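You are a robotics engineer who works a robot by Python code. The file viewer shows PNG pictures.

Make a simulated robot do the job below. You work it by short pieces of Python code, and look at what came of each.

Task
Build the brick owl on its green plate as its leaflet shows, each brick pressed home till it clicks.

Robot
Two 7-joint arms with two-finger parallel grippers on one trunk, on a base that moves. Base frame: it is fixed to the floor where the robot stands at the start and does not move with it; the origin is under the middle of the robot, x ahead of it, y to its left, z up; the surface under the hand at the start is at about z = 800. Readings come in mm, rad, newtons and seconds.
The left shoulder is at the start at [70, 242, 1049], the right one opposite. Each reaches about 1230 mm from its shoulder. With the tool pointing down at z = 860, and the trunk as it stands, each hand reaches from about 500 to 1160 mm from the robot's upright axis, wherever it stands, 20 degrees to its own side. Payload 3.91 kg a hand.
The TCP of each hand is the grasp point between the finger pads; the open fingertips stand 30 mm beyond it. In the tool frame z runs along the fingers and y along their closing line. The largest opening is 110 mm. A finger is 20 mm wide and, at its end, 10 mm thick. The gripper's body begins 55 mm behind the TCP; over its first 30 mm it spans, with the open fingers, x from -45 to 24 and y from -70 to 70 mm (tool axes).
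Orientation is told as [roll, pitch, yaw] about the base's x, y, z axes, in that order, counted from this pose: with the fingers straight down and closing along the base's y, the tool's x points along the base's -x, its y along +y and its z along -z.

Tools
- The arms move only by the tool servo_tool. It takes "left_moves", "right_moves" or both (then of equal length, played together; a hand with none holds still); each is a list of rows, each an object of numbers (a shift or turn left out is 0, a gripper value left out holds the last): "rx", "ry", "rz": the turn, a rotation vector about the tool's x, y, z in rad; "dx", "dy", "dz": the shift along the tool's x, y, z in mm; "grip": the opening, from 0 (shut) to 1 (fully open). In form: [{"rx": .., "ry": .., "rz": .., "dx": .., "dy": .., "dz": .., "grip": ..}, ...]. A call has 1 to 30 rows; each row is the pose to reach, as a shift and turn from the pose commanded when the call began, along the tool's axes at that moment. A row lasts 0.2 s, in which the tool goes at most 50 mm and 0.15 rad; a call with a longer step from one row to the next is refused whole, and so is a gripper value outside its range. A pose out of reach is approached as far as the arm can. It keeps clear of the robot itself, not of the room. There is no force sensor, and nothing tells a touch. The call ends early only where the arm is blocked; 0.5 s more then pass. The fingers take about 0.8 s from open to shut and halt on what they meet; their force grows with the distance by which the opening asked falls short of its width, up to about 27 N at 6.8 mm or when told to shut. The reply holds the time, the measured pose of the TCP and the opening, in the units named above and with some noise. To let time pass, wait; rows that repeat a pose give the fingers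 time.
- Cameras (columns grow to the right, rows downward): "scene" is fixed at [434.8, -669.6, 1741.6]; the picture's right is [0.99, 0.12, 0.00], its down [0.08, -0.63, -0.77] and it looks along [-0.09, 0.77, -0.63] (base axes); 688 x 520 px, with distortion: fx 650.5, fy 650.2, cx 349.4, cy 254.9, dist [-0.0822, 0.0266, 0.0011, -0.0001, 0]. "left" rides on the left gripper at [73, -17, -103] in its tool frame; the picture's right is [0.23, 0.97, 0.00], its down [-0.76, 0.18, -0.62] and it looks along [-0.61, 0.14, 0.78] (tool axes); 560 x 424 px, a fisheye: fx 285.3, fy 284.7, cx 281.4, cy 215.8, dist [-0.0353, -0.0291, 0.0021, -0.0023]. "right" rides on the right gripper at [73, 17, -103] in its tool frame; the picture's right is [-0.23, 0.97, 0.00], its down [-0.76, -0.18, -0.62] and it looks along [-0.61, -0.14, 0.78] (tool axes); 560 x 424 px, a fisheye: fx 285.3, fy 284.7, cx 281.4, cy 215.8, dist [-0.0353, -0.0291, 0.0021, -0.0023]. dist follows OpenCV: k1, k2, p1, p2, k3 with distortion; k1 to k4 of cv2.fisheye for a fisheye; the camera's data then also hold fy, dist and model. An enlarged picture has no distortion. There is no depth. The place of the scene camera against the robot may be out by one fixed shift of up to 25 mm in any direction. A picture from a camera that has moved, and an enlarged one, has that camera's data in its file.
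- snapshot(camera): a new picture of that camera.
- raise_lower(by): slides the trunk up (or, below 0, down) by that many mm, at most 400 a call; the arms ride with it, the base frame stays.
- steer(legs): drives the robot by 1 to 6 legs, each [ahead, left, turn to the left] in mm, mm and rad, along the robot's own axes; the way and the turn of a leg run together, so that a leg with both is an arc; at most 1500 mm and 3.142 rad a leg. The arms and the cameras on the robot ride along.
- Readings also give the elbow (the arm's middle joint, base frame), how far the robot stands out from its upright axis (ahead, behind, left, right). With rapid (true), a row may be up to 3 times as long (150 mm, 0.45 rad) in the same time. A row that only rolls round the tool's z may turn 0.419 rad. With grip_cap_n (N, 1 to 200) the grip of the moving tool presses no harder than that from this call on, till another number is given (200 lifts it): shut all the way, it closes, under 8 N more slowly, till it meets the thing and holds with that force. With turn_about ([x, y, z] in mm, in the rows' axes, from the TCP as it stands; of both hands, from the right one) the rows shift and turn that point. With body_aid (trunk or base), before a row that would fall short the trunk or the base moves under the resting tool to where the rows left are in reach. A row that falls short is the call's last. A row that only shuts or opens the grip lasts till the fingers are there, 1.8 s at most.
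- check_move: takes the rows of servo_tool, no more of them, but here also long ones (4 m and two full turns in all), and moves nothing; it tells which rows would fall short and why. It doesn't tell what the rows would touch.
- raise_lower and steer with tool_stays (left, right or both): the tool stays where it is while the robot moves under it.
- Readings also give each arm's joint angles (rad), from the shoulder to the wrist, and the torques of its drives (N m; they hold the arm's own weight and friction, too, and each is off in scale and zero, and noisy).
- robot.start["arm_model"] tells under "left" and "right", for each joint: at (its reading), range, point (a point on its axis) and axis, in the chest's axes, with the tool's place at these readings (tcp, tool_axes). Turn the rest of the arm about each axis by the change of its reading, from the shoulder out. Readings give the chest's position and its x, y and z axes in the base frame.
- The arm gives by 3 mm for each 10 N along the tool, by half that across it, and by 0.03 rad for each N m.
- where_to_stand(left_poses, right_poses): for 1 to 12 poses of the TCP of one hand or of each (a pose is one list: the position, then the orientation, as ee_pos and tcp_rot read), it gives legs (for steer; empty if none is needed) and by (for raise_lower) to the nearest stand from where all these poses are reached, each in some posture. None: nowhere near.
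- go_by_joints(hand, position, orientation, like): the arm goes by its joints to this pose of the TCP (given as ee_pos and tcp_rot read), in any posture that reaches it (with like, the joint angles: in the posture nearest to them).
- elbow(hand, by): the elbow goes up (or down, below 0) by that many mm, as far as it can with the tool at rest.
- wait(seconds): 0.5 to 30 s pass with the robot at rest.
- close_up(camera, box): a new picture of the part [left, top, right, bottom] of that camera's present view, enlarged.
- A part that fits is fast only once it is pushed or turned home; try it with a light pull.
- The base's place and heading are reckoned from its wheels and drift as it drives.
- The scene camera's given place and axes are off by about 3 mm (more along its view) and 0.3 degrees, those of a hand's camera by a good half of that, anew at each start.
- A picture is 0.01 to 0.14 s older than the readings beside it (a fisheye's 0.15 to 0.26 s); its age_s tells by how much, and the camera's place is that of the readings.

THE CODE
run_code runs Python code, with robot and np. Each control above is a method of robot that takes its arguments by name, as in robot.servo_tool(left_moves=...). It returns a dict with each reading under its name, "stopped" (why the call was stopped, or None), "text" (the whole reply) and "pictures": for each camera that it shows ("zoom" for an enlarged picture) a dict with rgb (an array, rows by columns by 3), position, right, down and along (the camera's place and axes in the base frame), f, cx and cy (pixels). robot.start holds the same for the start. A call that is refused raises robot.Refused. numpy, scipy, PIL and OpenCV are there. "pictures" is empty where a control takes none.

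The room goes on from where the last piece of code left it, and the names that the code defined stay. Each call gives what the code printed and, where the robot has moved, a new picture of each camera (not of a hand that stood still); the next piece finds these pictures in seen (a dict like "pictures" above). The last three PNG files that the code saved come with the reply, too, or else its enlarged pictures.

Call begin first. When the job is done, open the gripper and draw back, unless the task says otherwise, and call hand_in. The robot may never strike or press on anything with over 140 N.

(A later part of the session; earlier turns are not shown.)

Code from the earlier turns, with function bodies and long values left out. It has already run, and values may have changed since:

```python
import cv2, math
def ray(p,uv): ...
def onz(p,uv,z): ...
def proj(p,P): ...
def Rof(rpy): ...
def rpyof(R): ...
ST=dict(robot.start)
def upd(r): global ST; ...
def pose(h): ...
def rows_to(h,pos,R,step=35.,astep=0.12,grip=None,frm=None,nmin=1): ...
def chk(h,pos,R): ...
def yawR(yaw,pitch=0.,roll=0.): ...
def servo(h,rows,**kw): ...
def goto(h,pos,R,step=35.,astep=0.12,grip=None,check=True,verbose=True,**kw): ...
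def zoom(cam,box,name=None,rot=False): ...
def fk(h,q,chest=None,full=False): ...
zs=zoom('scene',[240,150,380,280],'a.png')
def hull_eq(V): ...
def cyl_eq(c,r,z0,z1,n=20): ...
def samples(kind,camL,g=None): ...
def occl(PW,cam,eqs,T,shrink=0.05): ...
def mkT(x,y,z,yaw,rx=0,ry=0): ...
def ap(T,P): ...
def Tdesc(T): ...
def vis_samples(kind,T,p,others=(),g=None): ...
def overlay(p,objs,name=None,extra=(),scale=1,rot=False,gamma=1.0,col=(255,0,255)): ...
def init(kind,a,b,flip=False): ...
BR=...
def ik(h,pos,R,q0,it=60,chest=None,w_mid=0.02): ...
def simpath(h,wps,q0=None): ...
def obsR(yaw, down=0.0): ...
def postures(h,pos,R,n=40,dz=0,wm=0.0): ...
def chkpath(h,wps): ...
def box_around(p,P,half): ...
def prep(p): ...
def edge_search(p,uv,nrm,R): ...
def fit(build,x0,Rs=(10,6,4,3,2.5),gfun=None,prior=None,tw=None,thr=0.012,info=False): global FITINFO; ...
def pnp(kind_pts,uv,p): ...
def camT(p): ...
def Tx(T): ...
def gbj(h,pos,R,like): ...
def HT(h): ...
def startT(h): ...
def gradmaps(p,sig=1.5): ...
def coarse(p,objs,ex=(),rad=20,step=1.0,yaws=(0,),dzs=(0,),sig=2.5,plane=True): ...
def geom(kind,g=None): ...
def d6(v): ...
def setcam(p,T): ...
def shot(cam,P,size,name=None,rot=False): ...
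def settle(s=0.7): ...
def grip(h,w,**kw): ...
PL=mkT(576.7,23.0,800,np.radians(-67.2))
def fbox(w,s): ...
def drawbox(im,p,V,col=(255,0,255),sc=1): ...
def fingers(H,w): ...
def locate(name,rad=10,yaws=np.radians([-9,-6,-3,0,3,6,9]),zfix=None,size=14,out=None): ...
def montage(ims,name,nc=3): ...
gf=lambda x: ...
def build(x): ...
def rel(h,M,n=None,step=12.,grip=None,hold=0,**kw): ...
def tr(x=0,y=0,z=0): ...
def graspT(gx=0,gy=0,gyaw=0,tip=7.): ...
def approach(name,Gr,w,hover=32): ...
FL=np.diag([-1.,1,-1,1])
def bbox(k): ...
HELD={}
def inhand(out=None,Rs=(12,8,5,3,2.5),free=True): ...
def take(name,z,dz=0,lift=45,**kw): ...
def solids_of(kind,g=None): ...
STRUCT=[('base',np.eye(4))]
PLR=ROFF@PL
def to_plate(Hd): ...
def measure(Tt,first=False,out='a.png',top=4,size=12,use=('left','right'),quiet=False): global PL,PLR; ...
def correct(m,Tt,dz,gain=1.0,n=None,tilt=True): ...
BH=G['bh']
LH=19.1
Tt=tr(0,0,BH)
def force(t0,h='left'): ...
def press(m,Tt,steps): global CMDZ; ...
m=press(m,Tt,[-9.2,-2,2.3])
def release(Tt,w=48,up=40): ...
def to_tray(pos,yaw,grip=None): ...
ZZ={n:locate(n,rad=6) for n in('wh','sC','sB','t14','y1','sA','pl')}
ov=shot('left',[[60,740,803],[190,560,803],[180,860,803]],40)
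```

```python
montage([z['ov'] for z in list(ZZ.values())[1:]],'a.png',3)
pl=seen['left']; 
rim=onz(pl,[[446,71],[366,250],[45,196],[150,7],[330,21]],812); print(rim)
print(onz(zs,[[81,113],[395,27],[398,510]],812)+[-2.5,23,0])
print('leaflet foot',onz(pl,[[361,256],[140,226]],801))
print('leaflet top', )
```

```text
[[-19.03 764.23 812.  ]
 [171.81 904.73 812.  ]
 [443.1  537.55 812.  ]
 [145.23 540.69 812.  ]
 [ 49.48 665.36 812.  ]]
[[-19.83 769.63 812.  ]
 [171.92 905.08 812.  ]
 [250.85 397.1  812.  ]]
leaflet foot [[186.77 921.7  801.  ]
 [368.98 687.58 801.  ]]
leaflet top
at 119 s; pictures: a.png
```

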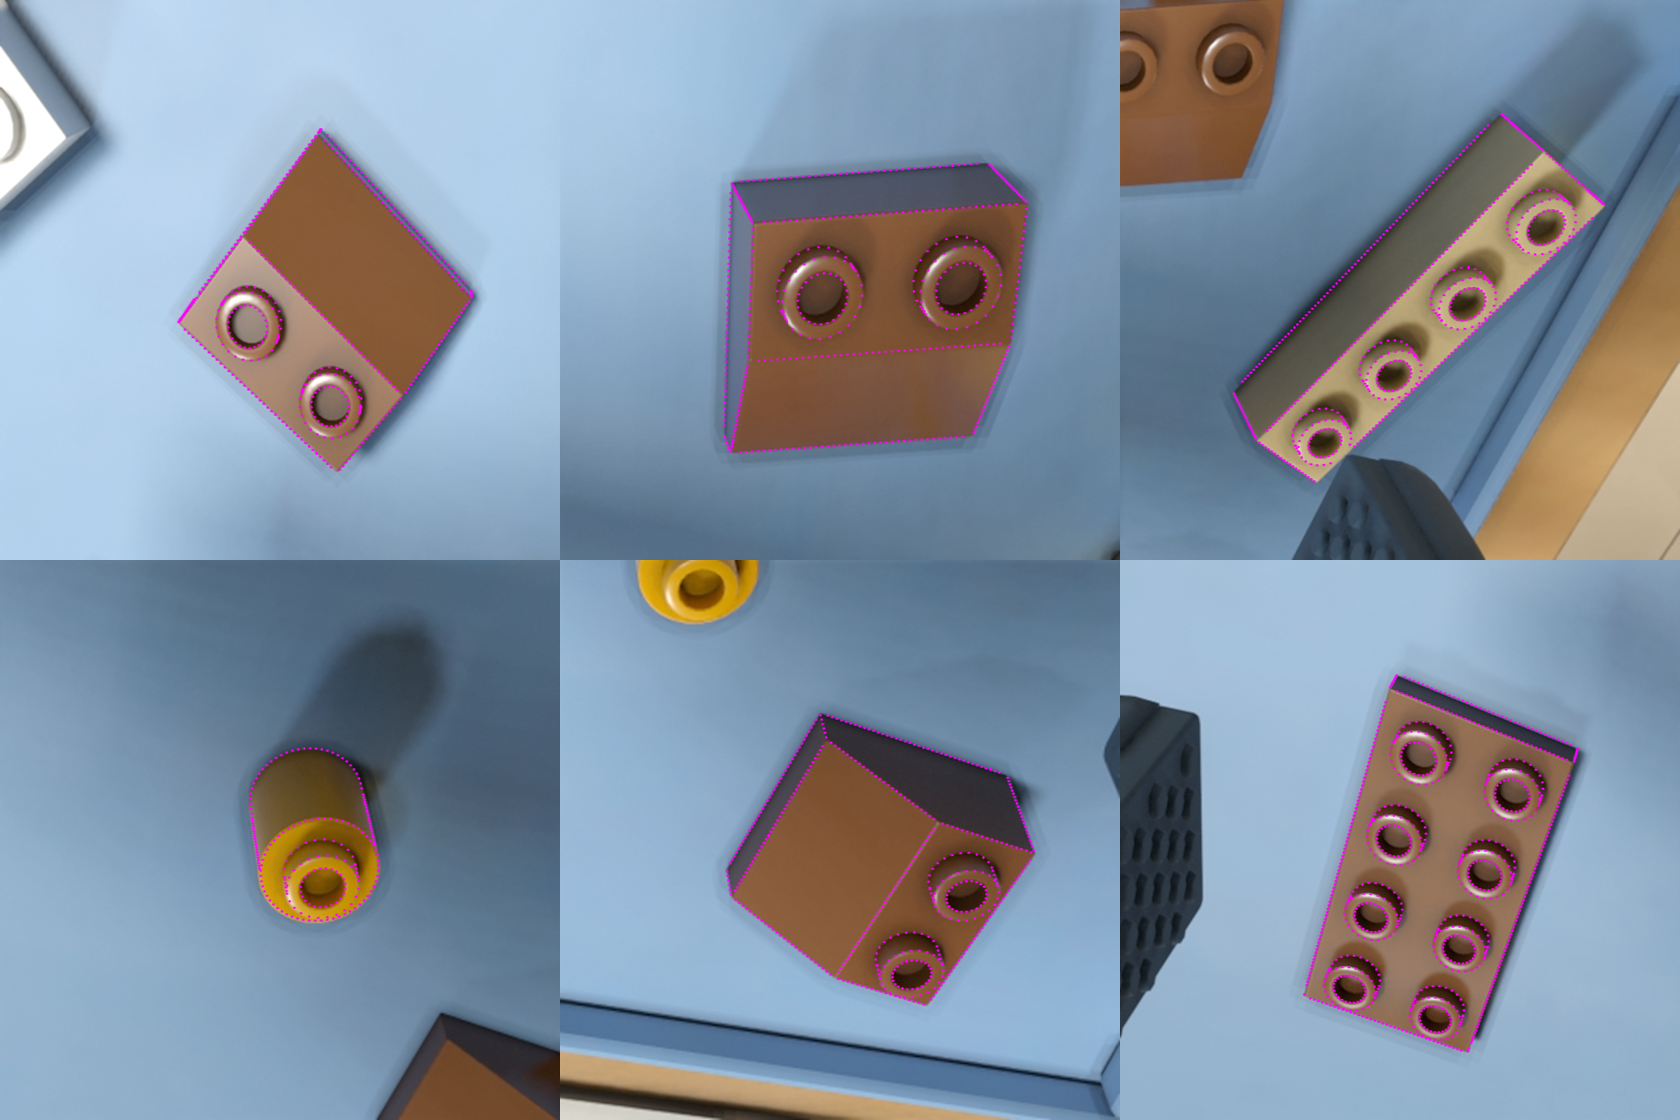

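```python
RIM=np.array([[-19,764],[172,905],[443,538],[251,397]],np.float32)
def clearance(name,Gr,w):
    Hd=BR[name][1]@Gr
    F=ap(Hd,[(x,s*y,30) for s in(-1,1) for x in np.linspace(-10,10,9) for y in(w/2,w/2+6,w/2+12)])[:,:2]
    out={'rim':min(cv2.pointPolygonTest(RIM,(float(a),float(b)),True) for a,b in F)-4}
    for n,(k,T) in BR.items():
        if n==name: continue
        poly=cv2.convexHull(ap(T,bbox(k))[:,:2].astype(np.float32))
        d=min(-cv2.pointPolygonTest(poly,(float(a),float(b)),True) for a,b in F)
        if d<20: out[n]=d
    print(name,'yaw %.0f'%np.degrees(rpyof(Hd[:3,:3])[2]),{k:round(v,1) for k,v in out.items()})
for a in(0,90): clearance('wh',graspT(gyaw=np.radians(a)),44)
for n in('sA','sB','sC','sD'): clearance(n,graspT(gx=-4),44)
clearance('t24',graspT(),44); clearance('t14',graspT(gyaw=np.pi/2),74); clearance('pl',graspT(),44); clearance('pl',graspT(gyaw=np.pi/2),76); clearance('os',graspT(),44)
z=approach('wh',graspT(tip=7.5),44)
```

```text
wh yaw -7 {'rim': 11.4, 'sC': 8.7}
wh yaw 83 {'rim': 10.5}
sA yaw -63 {'rim': 6.2}
sB yaw 52 {'rim': 47.8}
sC yaw -175 {'rim': 33.6, 'wh': 7.1}
sD yaw 78 {'rim': 74.9, 'y2': 5.8}
t24 yaw -65 {'rim': 45.2, 'os': 8.0}
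t14 yaw 104 {'rim': -0.8}
pl yaw 24 {'rim': 65.9}
pl yaw 114 {'rim': 31.8}
os yaw 111 {'rim': 6.9, 't24': -2.0}
left at [153.2 609.1 874.4] [0.001, 0.004, -0.125] err [ 1.54 -0.67  1.4 ] w 43.8
wh [150.86 609.74 804.39] yaw -6.96 tilt 0.00 0.00 deg med 0.40 inl 0.81 f 1327.1
wh [150.91 609.32 804.31] yaw -7.10 tilt 0.00 0.00 deg med 0.46 inl 0.77 f 1228.9
wh [150.08 610.55 804.45] yaw -7.23 tilt 0.00 0.00 deg med 0.43 inl 0.77 f 1141.8
tool in brick frame [-0.32 0.19 37.08] yaw 0.29 tilt -0.07 0.23 deg reading [149.4 610.9 840.8]
at 125 s; pictures: scene, left, a.png
```

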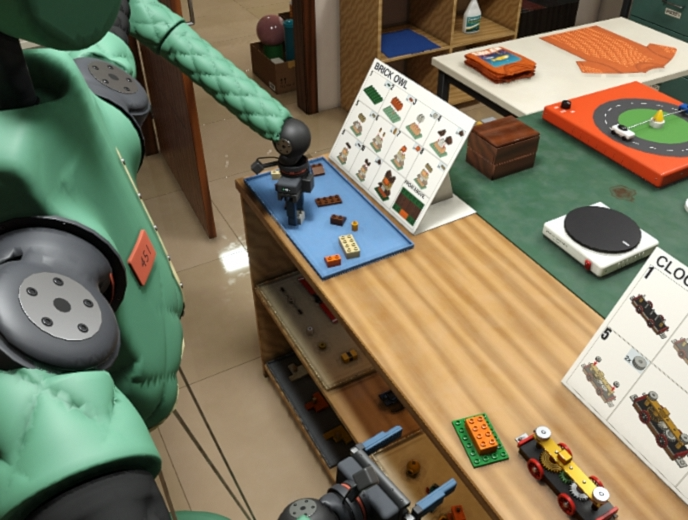

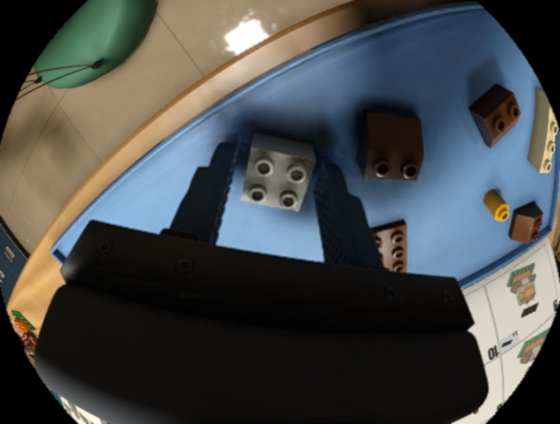

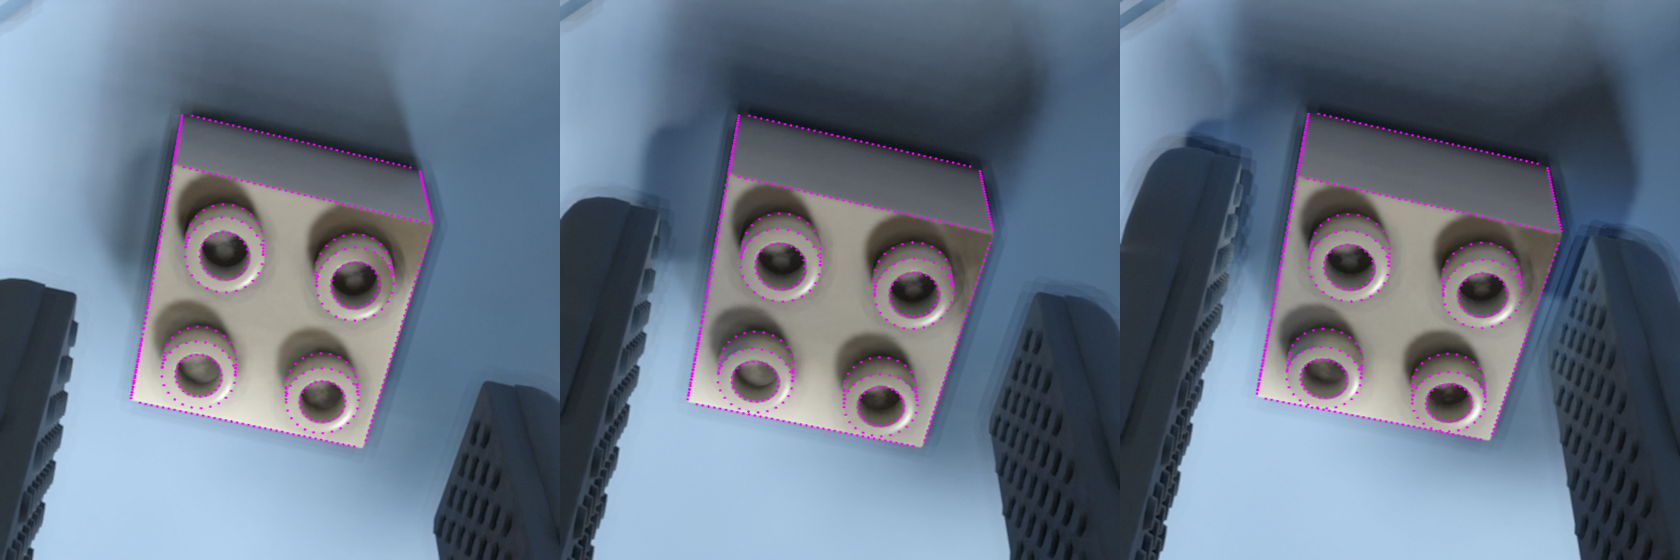

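```python
z=take('wh',z)
def bring(Tt,h0=22):
    Hd=PL@tr(0,0,h0)@Tt@np.linalg.inv(HELD['T'])
    to_plate(Hd); goto('left',Hd[:3,3],Hd[:3,:3],step=25); settle()
    return measure(Tt,first=True)
Z0=BH+0.1
Tt=tr(0,0,Z0+LH)
m=bring(Tt)
correct(m,Tt,9); m=measure(Tt)
correct(m,Tt,6); m=measure(Tt)
```

```text
closed 30.5
in hand [-0.21 0.03 -37.30] yaw 0.00 tilt 0.40 -0.21 deg med 0.36 inl 0.78 w 30.5
[1.274, 0.482, -1.477, 2.004, 1.309, -1.644, 0.03] [339.8, 511.8, 1151.9]
left at [574.4  25.4 886.5] [-0.001, 0.002, -1.171] err [-1.17  2.29  1.52] w 30.5
offset (plate axes) [-2.75 -0.42 23.93] yaw 0.27 tilt -0.13 0.11 deg | left only [-3.   -0.71 24.25] med 0.40 inl 0.85
   plate [576.45 22.58 800.70] yaw -67.33 tilt 0.12 -0.22 deg | right [577.77  26.12 798.21] | in hand [-0.45 -0.16 -37.09] yaw 0.11 tilt 0.08 -0.33 deg | tcp [574.4  25.4 886.5]
offset (plate axes) [0.81 0.73 8.99] yaw -0.17 tilt 0.41 -0.72 deg | left only [0.54 0.55 9.47] med 0.40 inl 0.85
   plate [575.59 22.34 800.12] yaw -67.22 tilt 0.06 -0.16 deg | right [577.82  26.19 798.22] | in hand [-0.30 -0.07 -37.29] yaw 0.20 tilt 0.26 -0.48 deg | tcp [575.4  21.9 871.3]
offset (plate axes) [0.17 -0.13 6.58] yaw -0.14 tilt 0.03 -0.10 deg | left only [-0.09 -0.31  6.97] med 0.40 inl 0.85
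   plate [576.59 22.73 798.84] yaw -67.23 tilt -0.04 -0.13 deg | right [577.95  26.37 798.14] | in hand [-0.28 -0.09 -37.30] yaw 0.20 tilt 0.22 -0.53 deg | tcp [576.1  22.7 867.1]
at 141 s; pictures: scene, left, a.png
```

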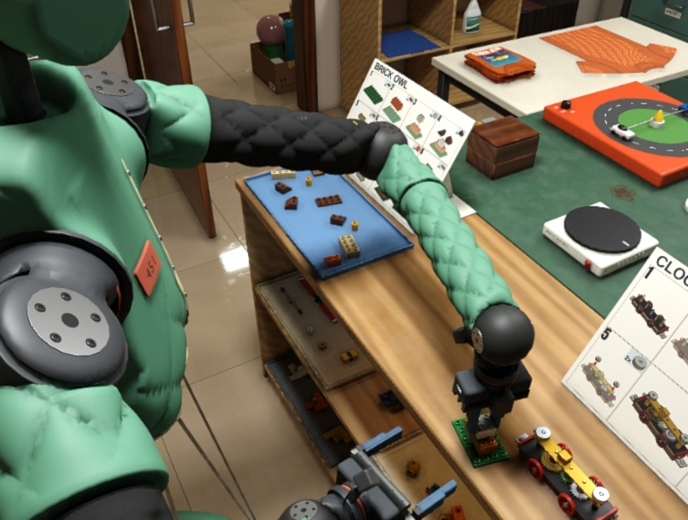

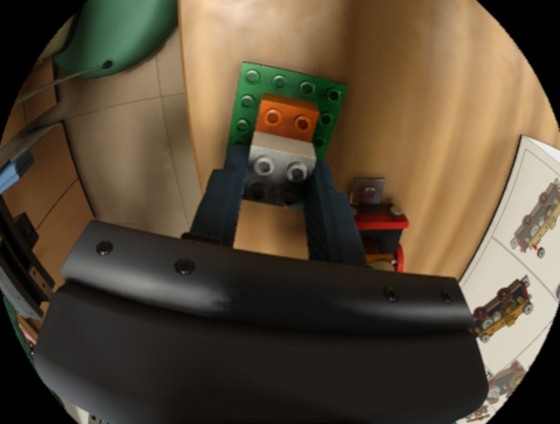

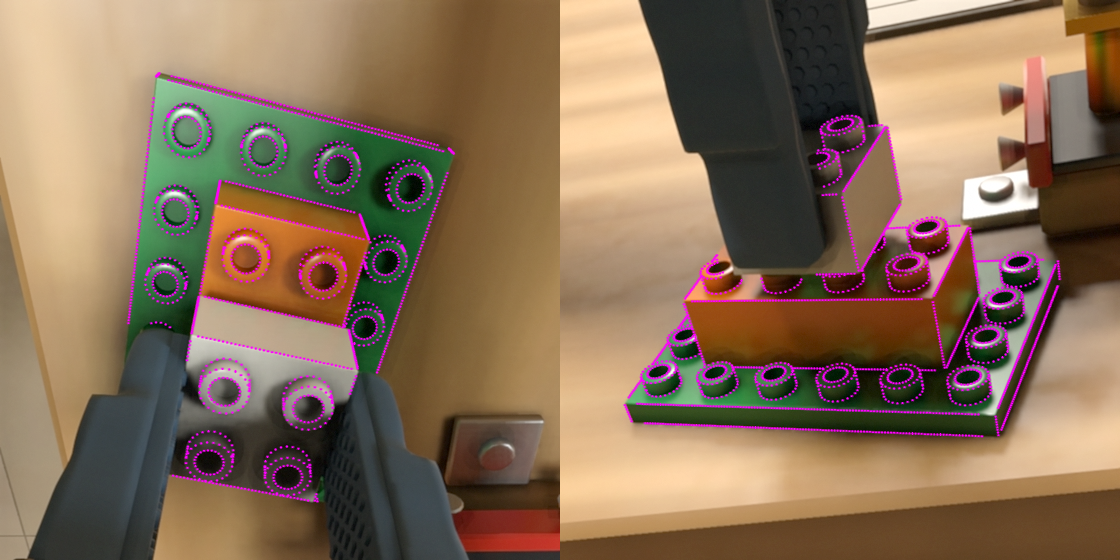

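```python
correct(m,Tt,5.2); m=measure(Tt)
CMDZ=m['Ew'][2,3]; TQ0=np.array(ST['left_joint torques'])
m=press(m,Tt,[3,3,3,3,2])
```

```text
offset (plate axes) [0.34 0.04 5.87] yaw 0.36 tilt 0.09 -0.71 deg | left only [-0.19 -0.3   6.68] med 0.44 inl 0.82
   plate [575.03 21.87 799.38] yaw -67.23 tilt -0.03 -0.02 deg | right [577.97  26.41 798.1 ] | in hand [-0.27 -0.10 -36.51] yaw 0.37 tilt 0.29 -1.37 deg | tcp [575.6  21.2 866.3]
commanded height 2.9 force [ 0.74  0.86 -4.12]
offset (plate axes) [0.09 0.05 3.26] yaw 0.15 tilt -0.03 -0.09 deg | left only [-0.39 -0.23  4.43] med 0.40 inl 0.84
   plate [576.51 22.96 800.23] yaw -67.24 tilt -0.09 0.04 deg | right [578.28  26.59 798.12] | in hand [-0.14 -0.06 -37.45] yaw 0.19 tilt 0.22 -0.62 deg | tcp [577.1  23.2 865.7]
commanded height -0.1 force [  1.92  -0.08 -11.29]
offset (plate axes) [0.01 0.04 3.68] yaw 0.45 tilt 0.19 -1.01 deg | left only [-0.51 -0.29  4.34] med 0.46 inl 0.81
   plate [576.43 23.01 799.73] yaw -67.24 tilt -0.07 0.02 deg | right [578.22  26.25 798.14] | in hand [-0.22 -0.06 -36.43] yaw 0.46 tilt 0.40 -1.54 deg | tcp [577.   23.4 864.8]
commanded height -3.1 force [  1.59   0.25 -12.33]
offset (plate axes) [-0.84 -0.16 1.85] yaw 0.11 tilt 0.23 -1.89 deg | left only [-0.78 -0.16  2.06] med 0.43 inl 0.79
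   plate [576.52 22.34 799.64] yaw -67.19 tilt -0.24 1.57 deg | right [578.26  26.45 798.07] | in hand [-0.52 -0.22 -36.49] yaw 0.15 tilt 0.24 -0.84 deg | tcp [576.3  22.7 862.5]
commanded height -6.1 force [ -0.47  -0.9  -20.57]
offset (plate axes) [0.11 0.04 -0.04] yaw 0.24 tilt -0.14 -0.29 deg | left only [-0.29 -0.14  0.88] med 0.42 inl 0.84
   plate [576.62 22.20 800.73] yaw -67.16 tilt 0.07 0.02 deg | right [578.34  26.45 798.07] | in hand [-0.17 -0.09 -37.27] yaw 0.29 tilt 0.12 -0.72 deg | tcp [576.2  22.7 862.5]
commanded height -8.1 force [  0.43  -1.98 -26.34]
offset (plate axes) [0.10 0.03 -0.04] yaw 0.25 tilt -0.20 -0.26 deg | left only [-0.29 -0.15  0.83] med 0.42 inl 0.85
   plate [576.46 21.93 800.34] yaw -67.20 tilt -0.01 0.02 deg | right [578.4   26.53 798.13] | in hand [-0.17 -0.12 -37.27] yaw 0.30 tilt -0.01 -0.71 deg | tcp [576.2  22.7 862.5]
at 149 s; pictures: scene, left, a.png
```

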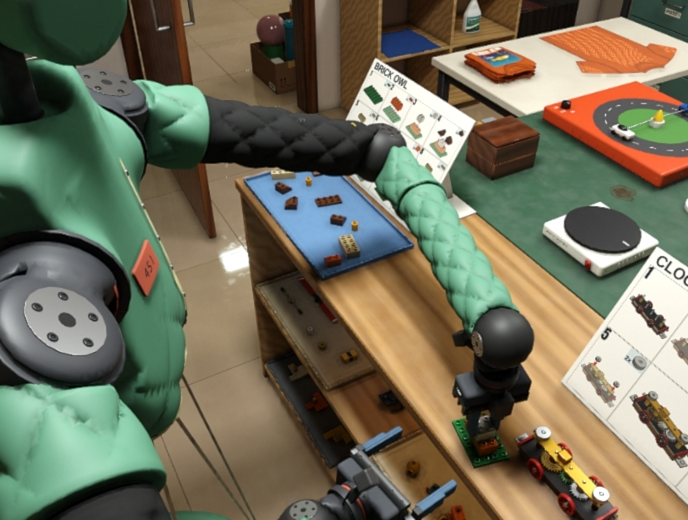

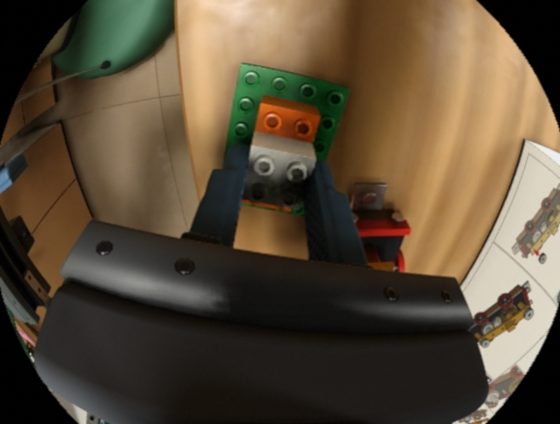

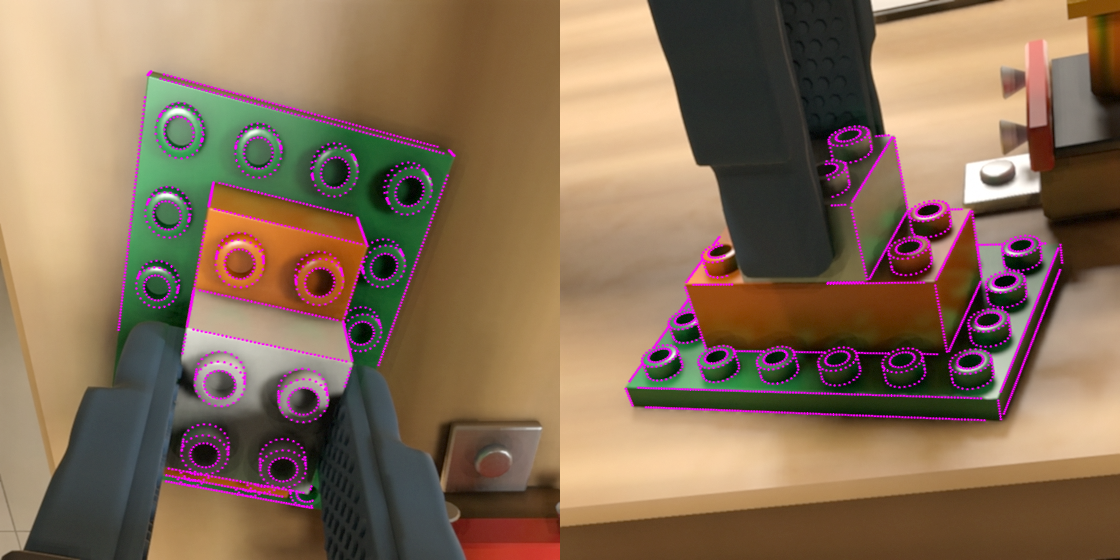

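```python
def unload():
    global CMDZ
    rel('left',tr(0,0,CMDZ+0.4),step=3); settle(0.5); CMDZ=-0.4; print('unloaded',force(TQ0))
unload(); release(Tt)
zz=shot('right',ap(PLR,[[0,0,25]]),62,'b.png')
Gr=graspT(gx=-5,gyaw=np.pi,tip=4)
clearance('sC',Gr,44)
Hd=BR['sC'][1]@Gr
to_tray([Hd[0,3],Hd[1,3],950],rpyof(Hd[:3,:3])[2])
z=approach('sC',Gr,44)
```

```text
unloaded [-1.5   0.63 -3.76]
sC yaw 5 {'rim': 34.4}
left at [128.4 668.1 951.4] [0.001, -0.002, 0.091] err [-3.6   0.14  1.4 ] w 47.5
[1.052, 1.902, -1.513, 2.169, 1.456, -1.115, 0.087] [-321.0, 627.9, 1366.2]
left at [134.4 668.4 867.3] [-0.005, 0.0, 0.082] err [ 2.4   0.44 -2.2 ] w 43.4
sC [126.64 668.11 802.52] yaw -175.14 tilt 0.00 0.00 deg med 0.27 inl 0.81 f 1252.0
sC [125.99 667.01 803.25] yaw -175.15 tilt 0.00 0.00 deg med 0.44 inl 0.75 f 1195.0
sC [126.49 667.61 803.39] yaw -174.95 tilt 0.00 0.00 deg med 0.54 inl 0.75 f 1096.3
tool in brick frame [-5.06 0.02 33.98] yaw 179.66 tilt 0.09 0.11 deg reading [131.  668.9 837. ]
at 168 s; pictures: scene, left, b.png, a.png
```

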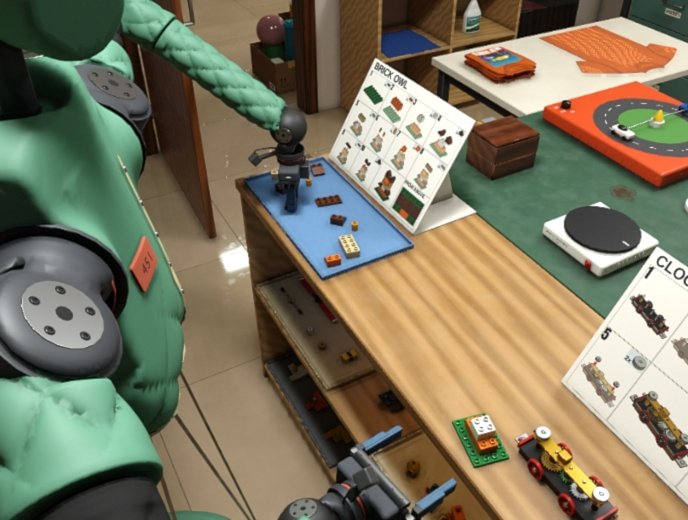

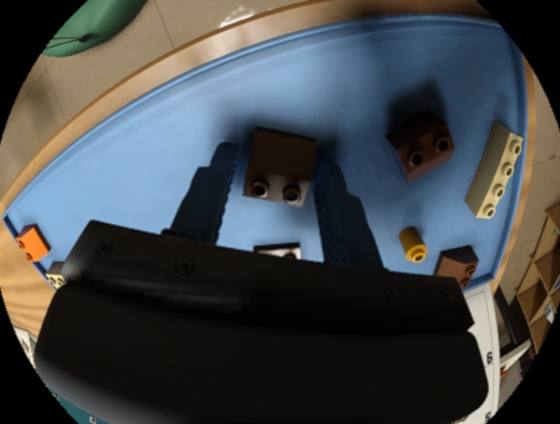

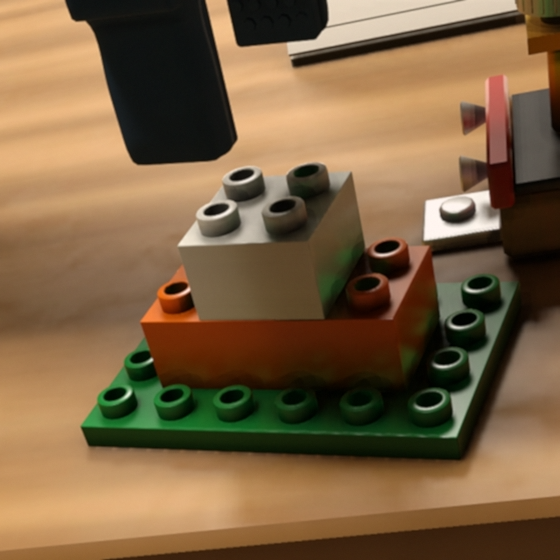

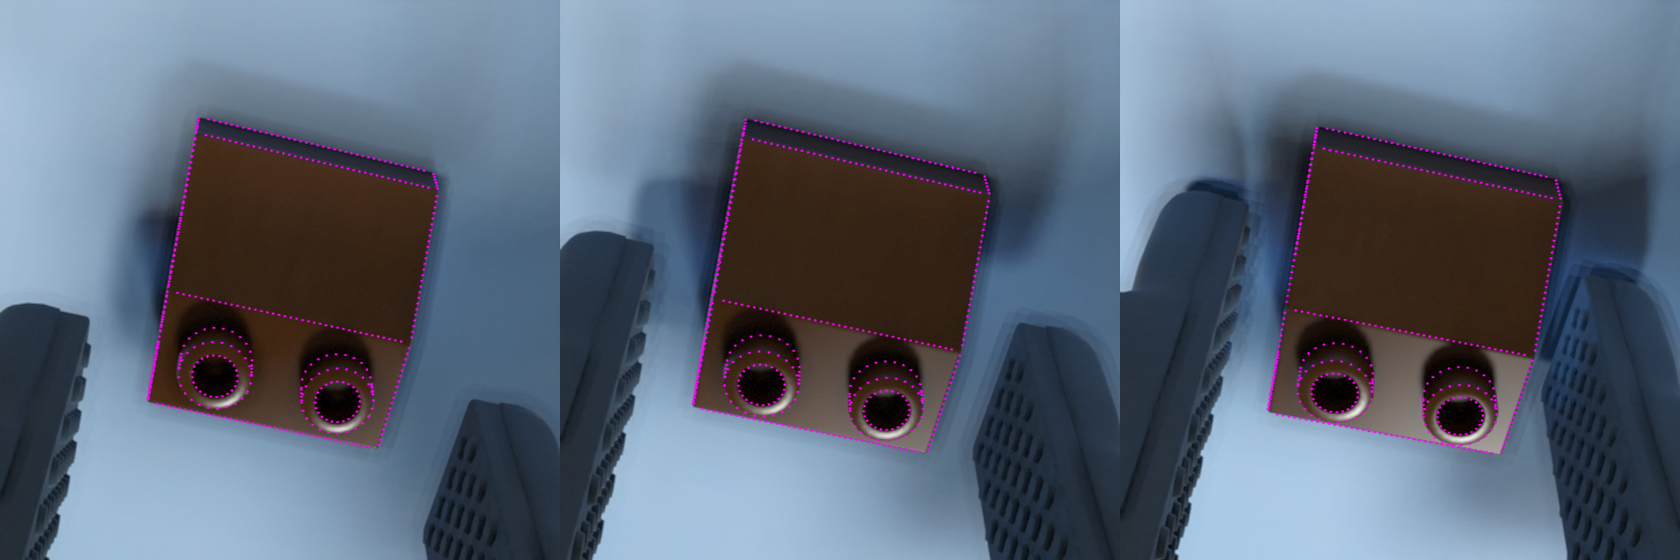

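```python
def measure(Tt,first=False,out='a.png',top=4,size=12,quiet=False,slip=False):
    global PL,PLR
    k=HELD['kind']; w=ST['left_grip_width']; H0=HT('left')
    S=STRUCT; Sb=np.concatenate([ap(T,bbox(kk)) for kk,T in S[-top:]])
    zl=shot('left',np.r_[ap(PL,Sb),ap(H0@HELD['T'],bbox(k))],size); H=zl['H']; Tb=H@HELD['T']; Rel=np.linalg.inv(PL)@Tb
    zr=shot('right',np.r_[ap(PLR,Sb),ap(PLR@Rel,bbox(k))],size)
    def sc(P): return [(kk,P@T) for kk,T in S]
    fl=fingers(H,w); Hrel=np.linalg.inv(HELD['T'])
    # right view: the built part alone
    exr=[(fl[0],PLR@Rel@Hrel),(k,PLR@Rel)]
    PR0=coarse(zr,sc(PLR)[::-1],exr,rad=3 if first else 1.5,step=0.3)@PLR
    PR0=PR0@d6(fit(lambda x:[(zr,sc(PR0@d6(x)),exr)],np.zeros(6),Rs=(4,2.5),prior=lambda x:np.r_[x[:2]*0.5,x[2]*10,x[3:5]*1000,x[5]*50]))
    # left view: the built part alone
    PL0=mkT(PL[0,3],PL[1,3],800,Tx(PL)[3]); exl=[fl,(k,Tb)]
    PL0=coarse(zl,sc(PL0)[::-1],exl,rad=3,step=0.3,dzs=(-1,0,1))@PL0
    PL0=PL0@d6(fit(lambda x:[(zl,sc(PL0@d6(x)),exl)],np.zeros(6),Rs=(7,4,3),prior=lambda x:np.r_[x[:3]*1,x[3:5]*1000,x[5]*50]))
    def parts(x):
        P=PL0@d6(x[:6]); B=Tb@d6(x[6:12]); Pr=PR0@d6(x[12:18]); return P,B,Pr,np.linalg.inv(P)@B
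    def pr(x): return np.r_[x[:3]*0.5,x[3:5]*700,x[5]*100,x[6:9]*(1 if slip else 4),x[9:12]*[400,100 if slip else 400,3000 if k=='round' else 400],x[12:15]*1,x[15:18]*1000]
    def both(x):
        P,B,Pr,Rl=parts(x); return [(zl,sc(P)+[(k,B)],[fl]),(zr,sc(Pr)+[(k,Pr@Rl)],[(fl[0],Pr@Rl@Hrel)])]
    El=np.linalg.inv(Tt)@parts(np.zeros(18))[3]
    x=fit(both,np.zeros(18),Rs=(10,6,4,2.5) if slip else (4,3,2.5),prior=pr)
    P,B,Pr,Rl=parts(x); E=np.linalg.inv(Tt)@Rl
    Ew=Rl@np.linalg.inv(Tt); Ew[:3,3]=Rl[:3,3]-Tt[:3,3]
    print('offset (plate axes)',Tdesc(Ew),'| left only',(Tt[:3,:3]@El[:3,3]),'med %.2f inl %.2f'%(FITINFO['med'],FITINFO['inl']))
    PL,PLR=P,Pr; HELD['T']=np.linalg.inv(H)@B
    if not quiet: print('   plate',Tdesc(PL),'| right',PLR[:3,3],'| in hand',Tdesc(FL@HELD['T']),'| tcp',pose('left')[0])
    ims=[overlay(p,o,extra=ex,gamma=0.6) for p,o,ex in both(x)]
    if out: montage(ims+[(255*(p['rgb']/255.)**0.6).astype(np.uint8) for p in(zl,zr)],out,2)
    return dict(E=E,Ew=Ew,H=H,P=P,B=B,Rl=Rl,zl=zl,zr=zr,ims=ims)
z=take('sC',z)
Tt=mkT(-32,0,Z0+LH,np.pi)
m=bring(Tt,h0=30)
```

```text
closed 31.0
in hand [-5.81 -0.15 -34.09] yaw -179.92 tilt 0.10 0.14 deg med 0.31 inl 0.77 w 31.0
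[1.276, 0.531, -1.492, 2.033, 1.299, -1.621, 0.007] [320.0, 530.4, 1164.6]
left at [565.7  47.4 889. ] [-0.001, -0.001, -1.17] err [-0.76  1.4  -0.68] w 31.0
offset (plate axes) [0.02 -1.59 30.54] yaw 0.39 tilt -0.12 -0.09 deg | left only [ 0.24 -1.41 30.3 ] med 0.41 inl 0.84
   plate [577.37 22.92 799.79] yaw -67.22 tilt -0.05 0.07 deg | right [578.51  26.06 797.67] | in hand [-6.00 -0.33 -33.90] yaw -179.83 tilt 0.16 -0.03 deg | tcp [565.8  46.9 888.7]
at 181 s; pictures: scene, left, a.png
```

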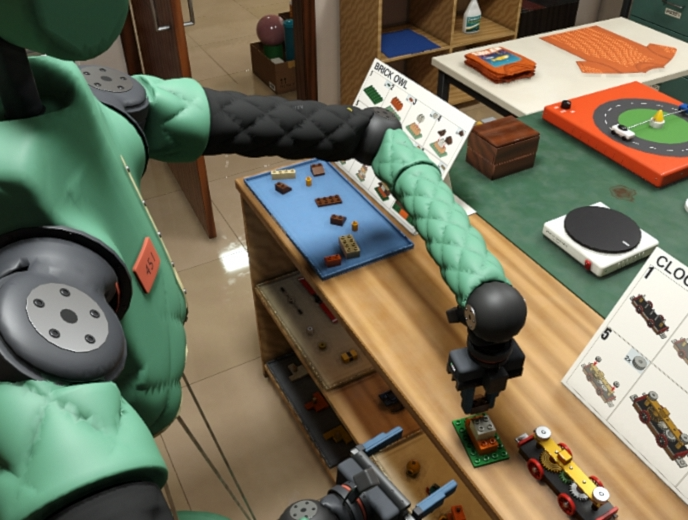

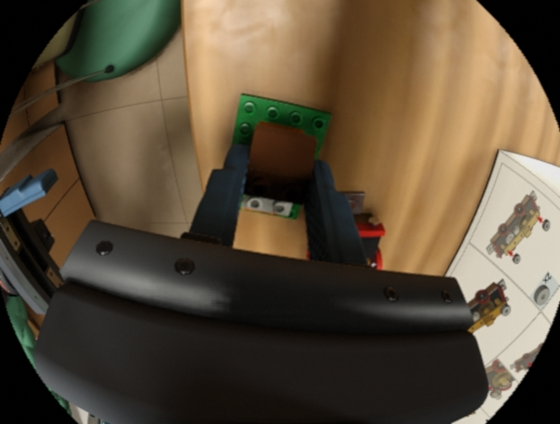

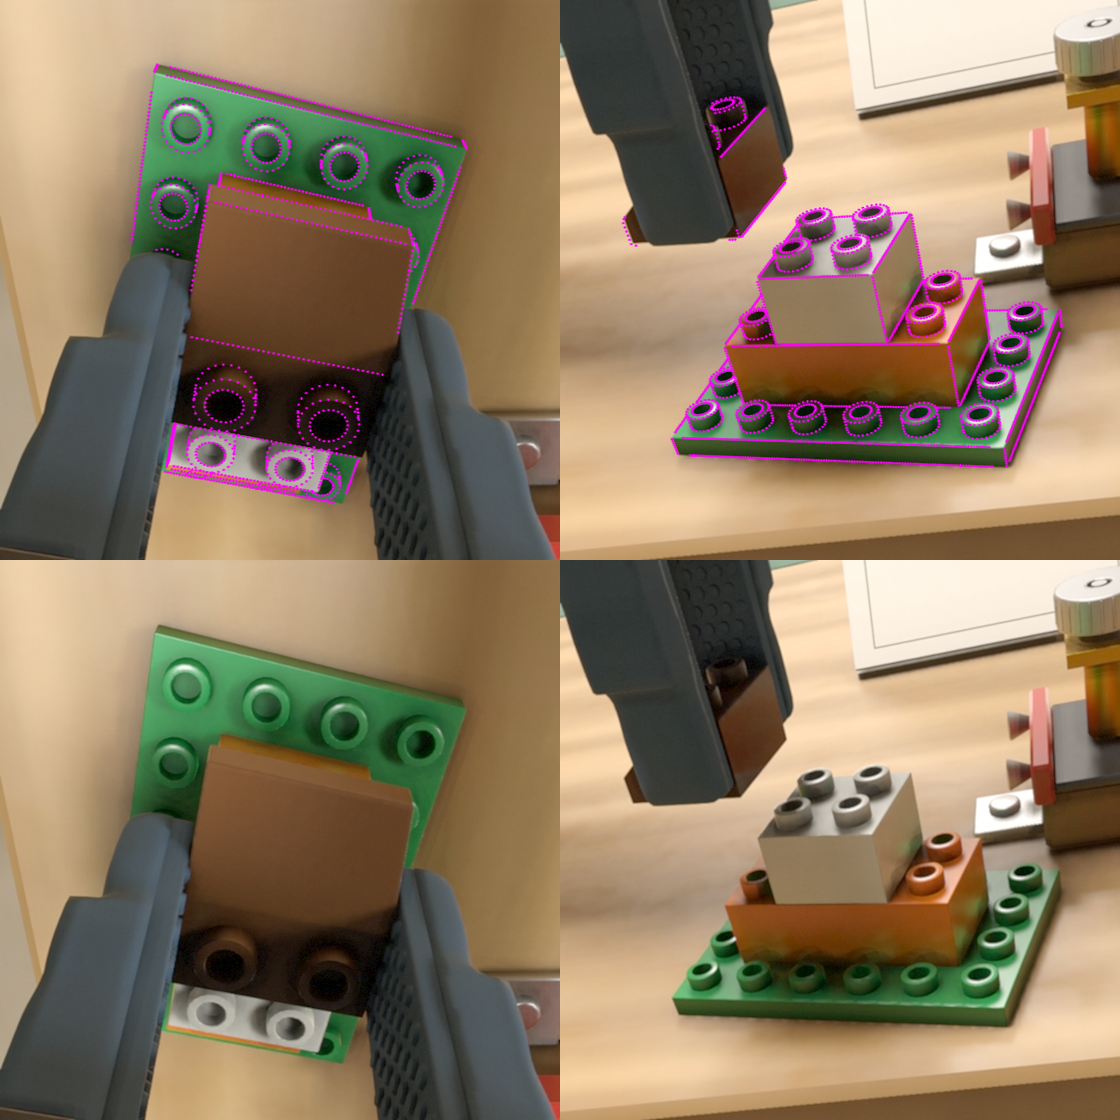

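```python
correct(m,tr(-1.5,0,0)@Tt,24); m=measure(Tt)
correct(m,tr(-1.5,0,0)@Tt,9); m=measure(Tt)
correct(m,tr(-0.2,0,0)@Tt,6); m=measure(Tt)
```

```text
offset (plate axes) [-2.08 0.04 24.07] yaw -0.11 tilt -0.12 0.09 deg | left only [-2.07  0.18 24.34] med 0.42 inl 0.82
   plate [576.57 22.90 799.16] yaw -67.17 tilt -0.18 0.25 deg | right [578.65  26.14 797.44] | in hand [-5.98 -0.39 -34.11] yaw -179.80 tilt 0.19 -0.28 deg | tcp [565.7  49.2 881.9]
offset (plate axes) [-1.80 0.73 9.02] yaw -0.05 tilt -0.06 0.37 deg | left only [-1.7   0.64  8.74] med 0.38 inl 0.83
   plate [577.10 23.19 800.14] yaw -67.27 tilt -0.21 0.06 deg | right [578.64  26.28 797.52] | in hand [-6.07 -0.25 -33.81] yaw -179.78 tilt 0.21 -0.34 deg | tcp [567.9  48.9 867.3]
offset (plate axes) [0.05 -0.62 6.26] yaw -0.01 tilt 0.12 -0.04 deg | left only [ 0.11 -0.52  6.08] med 0.39 inl 0.82
   plate [576.38 22.78 800.86] yaw -67.28 tilt -0.15 0.03 deg | right [578.63  25.89 797.52] | in hand [-6.14 -0.32 -33.59] yaw -179.78 tilt 0.23 -0.39 deg | tcp [565.6  47.4 866.4]
at 186 s; pictures: scene, left, a.png
```

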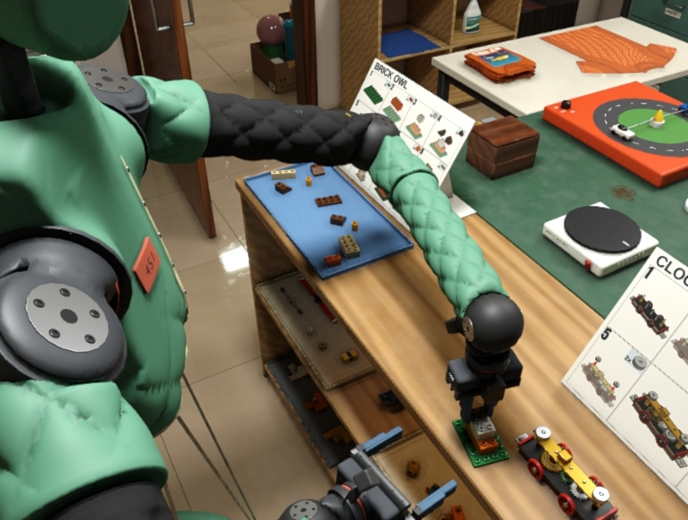

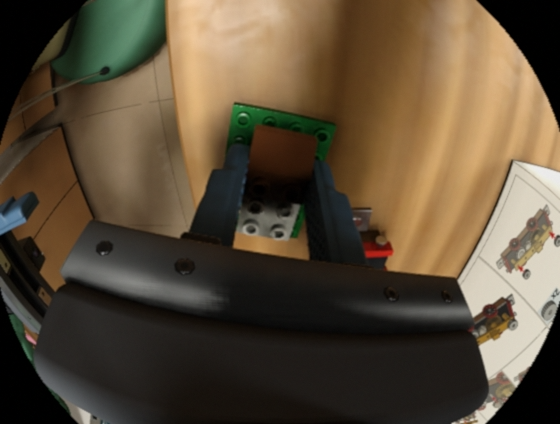

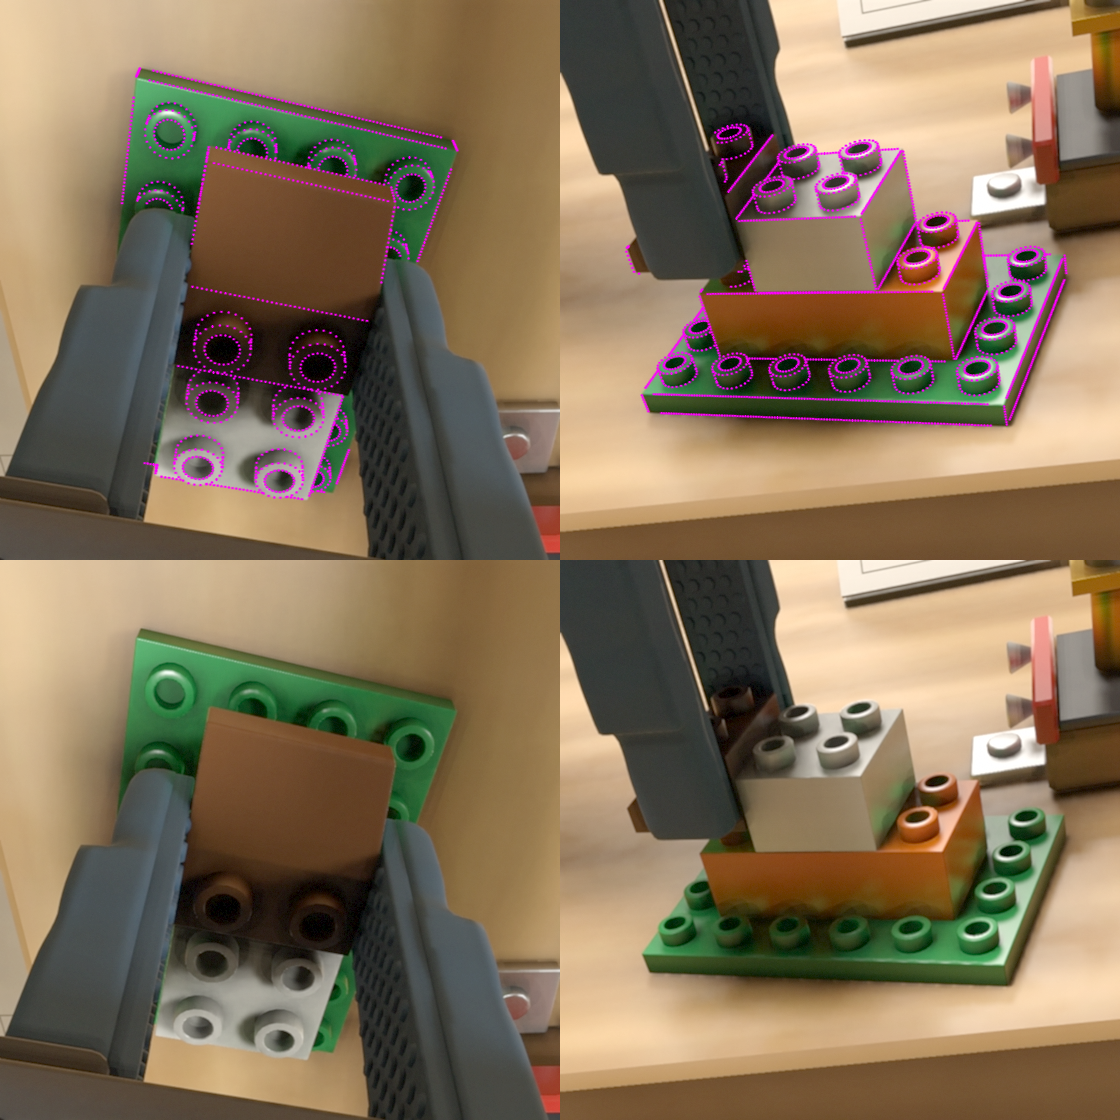

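```python
def trim(m,Tt,h=5.3,tol=0.25,bias=(0,0),n=5):
    Tb=tr(bias[0],bias[1],0)@Tt
    for i in range(n):
        e=m['Ew'][:2,3]-bias; yw=abs(Tx(m['Ew'])[3]) if HELD['kind']!='round' else 0
        if np.abs(e).max()<tol and yw<0.008 and m['Ew'][2,3]<h+1.2: break
        correct(m,Tb,h,gain=0.8,tilt=(i==0)); m=measure(Tt,quiet=True)
    return m
m=trim(m,Tt,bias=(-0.1,0))
CMDZ=m['Ew'][2,3]; TQ0=np.array(ST['left_joint torques'])
if np.abs(m['Ew'][:2,3]).max()<0.45: m=press(m,Tt,[3,3,3])
```

```text
offset (plate axes) [-0.56 -0.24 5.45] yaw 0.07 tilt 0.11 0.06 deg | left only [-0.59 -0.19  5.59] med 0.41 inl 0.82
offset (plate axes) [0.08 -0.35 5.04] yaw 0.05 tilt 0.08 0.03 deg | left only [ 0.06 -0.31  5.11] med 0.39 inl 0.83
offset (plate axes) [0.03 0.89 5.62] yaw 0.02 tilt 0.08 0.07 deg | left only [0.04 0.82 5.6 ] med 0.38 inl 0.82
offset (plate axes) [0.32 -0.19 5.22] yaw 0.05 tilt 0.04 0.07 deg | left only [ 0.33 -0.1   5.24] med 0.40 inl 0.82
offset (plate axes) [0.33 -0.19 5.25] yaw 0.06 tilt 0.05 0.12 deg | left only [ 0.28 -0.14  5.41] med 0.39 inl 0.83
commanded height 2.2 force [-0.27  0.82 -2.09]
offset (plate axes) [-0.09 -0.23 3.27] yaw 0.17 tilt -0.01 0.08 deg | left only [-0.08 -0.21  3.27] med 0.39 inl 0.83
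   plate [576.29 22.28 799.85] yaw -67.47 tilt -0.19 0.01 deg | right [578.94  26.19 797.43] | in hand [-6.14 -0.36 -33.68] yaw -179.73 tilt 0.36 -0.53 deg | tcp [566.8  47.1 860.4]
commanded height -0.8 force [-0.41  0.88 -3.89]
offset (plate axes) [0.05 -0.16 0.05] yaw 0.28 tilt -0.05 0.18 deg | left only [-0.11 -0.2   0.33] med 0.43 inl 0.82
   plate [576.66 22.91 799.85] yaw -67.50 tilt -0.20 0.05 deg | right [578.91  26.17 797.54] | in hand [-6.03 -0.30 -33.88] yaw -179.65 tilt 0.38 -0.75 deg | tcp [567.1  48.2 858.3]
commanded height -3.8 force [  0.58   0.23 -10.43]
offset (plate axes) [-0.02 -0.14 -0.09] yaw 0.26 tilt -0.04 0.31 deg | left only [ 0.01 -0.14 -0.09] med 0.41 inl 0.83
   plate [576.76 22.94 799.79] yaw -67.50 tilt -0.18 0.04 deg | right [578.85  26.12 797.6 ] | in hand [-6.09 -0.29 -33.84] yaw -179.66 tilt 0.34 -0.88 deg | tcp [567.2  48.3 858.1]
at 195 s; pictures: scene, left, a.png
```

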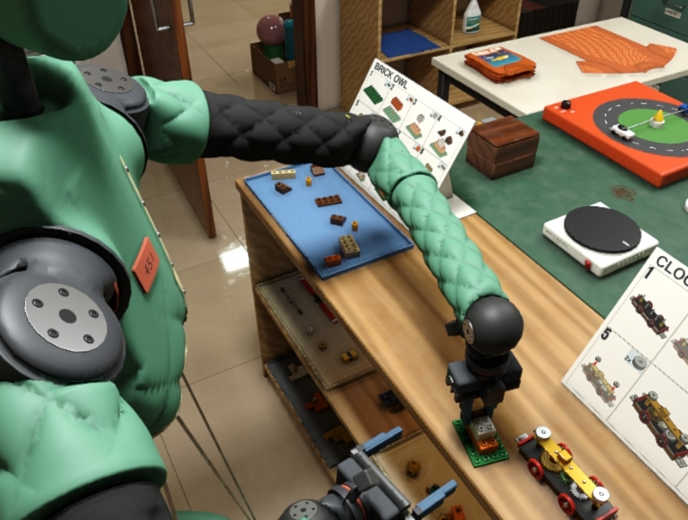

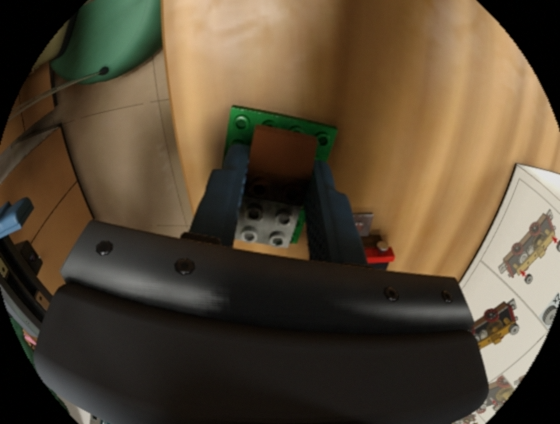

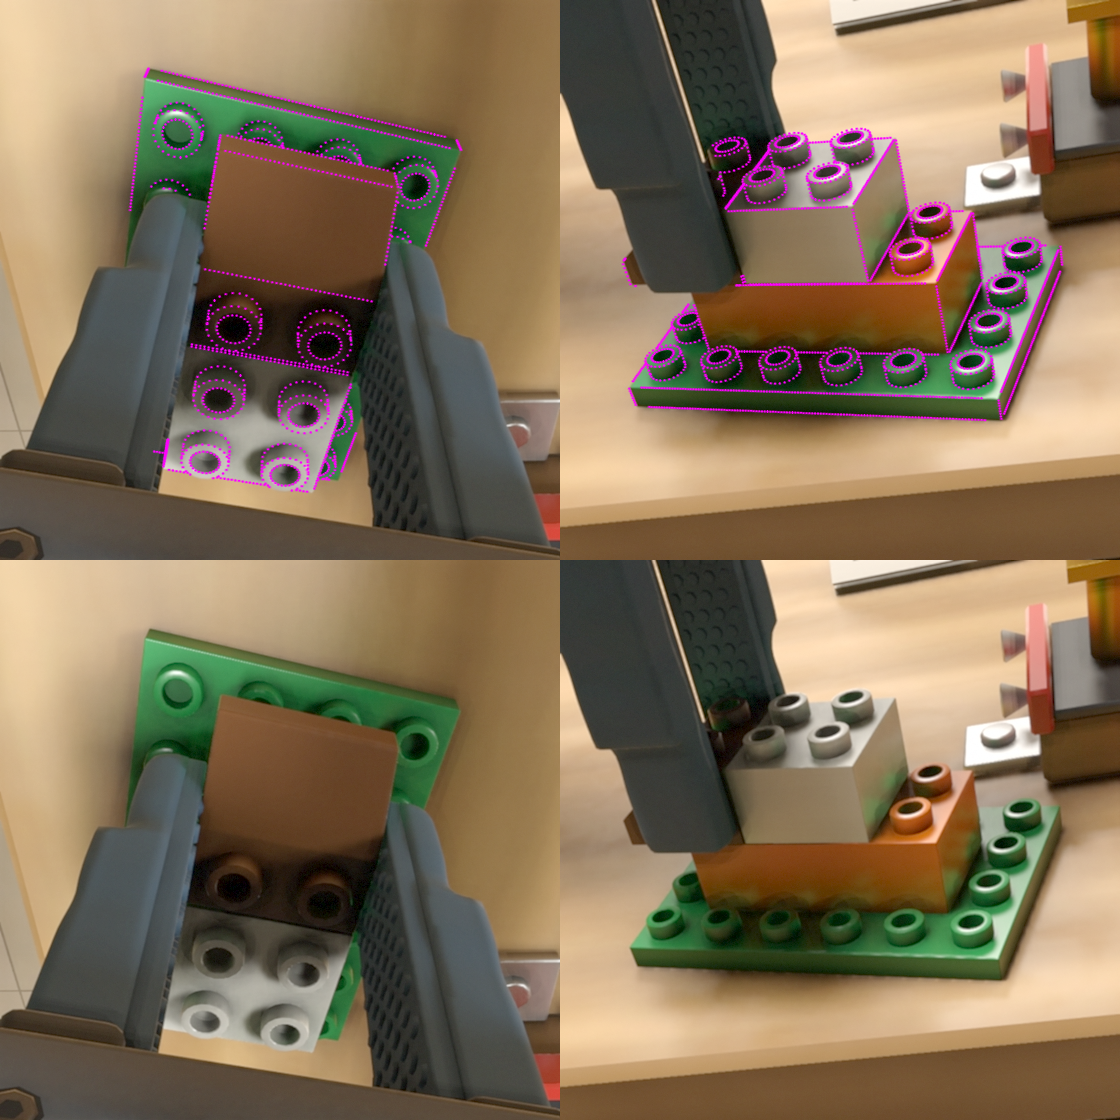

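```python
m=press(m,Tt,[2.5])
unload(); release(Tt)
zz=shot('right',ap(PLR,[[0,0,25]]),62,'b.png')
Gr=graspT(gx=-4.3,gyaw=0,tip=4)
clearance('sB',Gr,44)
Hd=BR['sB'][1]@Gr
to_tray([Hd[0,3],Hd[1,3],950],rpyof(Hd[:3,:3])[2])
z=approach('sB',Gr,44)
```

```text
commanded height -6.3 force [  1.56  -0.64 -18.45]
offset (plate axes) [-0.05 -0.14 -0.08] yaw 0.26 tilt 0.00 0.37 deg | left only [-0.05 -0.11 -0.04] med 0.40 inl 0.83
   plate [576.74 22.95 799.74] yaw -67.50 tilt -0.19 0.05 deg | right [578.84  26.07 797.69] | in hand [-6.10 -0.31 -33.83] yaw -179.66 tilt 0.31 -0.95 deg | tcp [567.2  48.3 858. ]
unloaded [-1.43  0.27 -1.32]
sB yaw 52 {'rim': 47.5}
left at [ 89.  737.6 948.9] [-0.003, 0.004, 0.911] err [-0.7   2.52 -1.1 ] w 47.9
[1.065, 1.944, -1.553, 2.042, 1.525, -1.082, 0.721] [-339.9, 615.3, 1379.6]
left at [ 90.3 734.8 870. ] [-0.001, -0.005, 0.91] err [ 0.6  -0.28  0.5 ] w 43.6
sB [91.52 738.31 803.42] yaw 52.26 tilt 0.00 0.00 deg med 0.35 inl 0.79 f 1394.4
sB [91.99 738.09 803.54] yaw 52.23 tilt 0.00 0.00 deg med 0.39 inl 0.73 f 1270.4
sB [91.40 738.45 804.18] yaw 52.05 tilt 0.00 0.00 deg med 0.49 inl 0.83 f 1175.1
tool in brick frame [-4.13 1.19 33.67] yaw 0.09 tilt -0.20 -0.06 deg reading [ 87.6 736.4 837.6]
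at 214 s; pictures: scene, left, b.png, a.png
```

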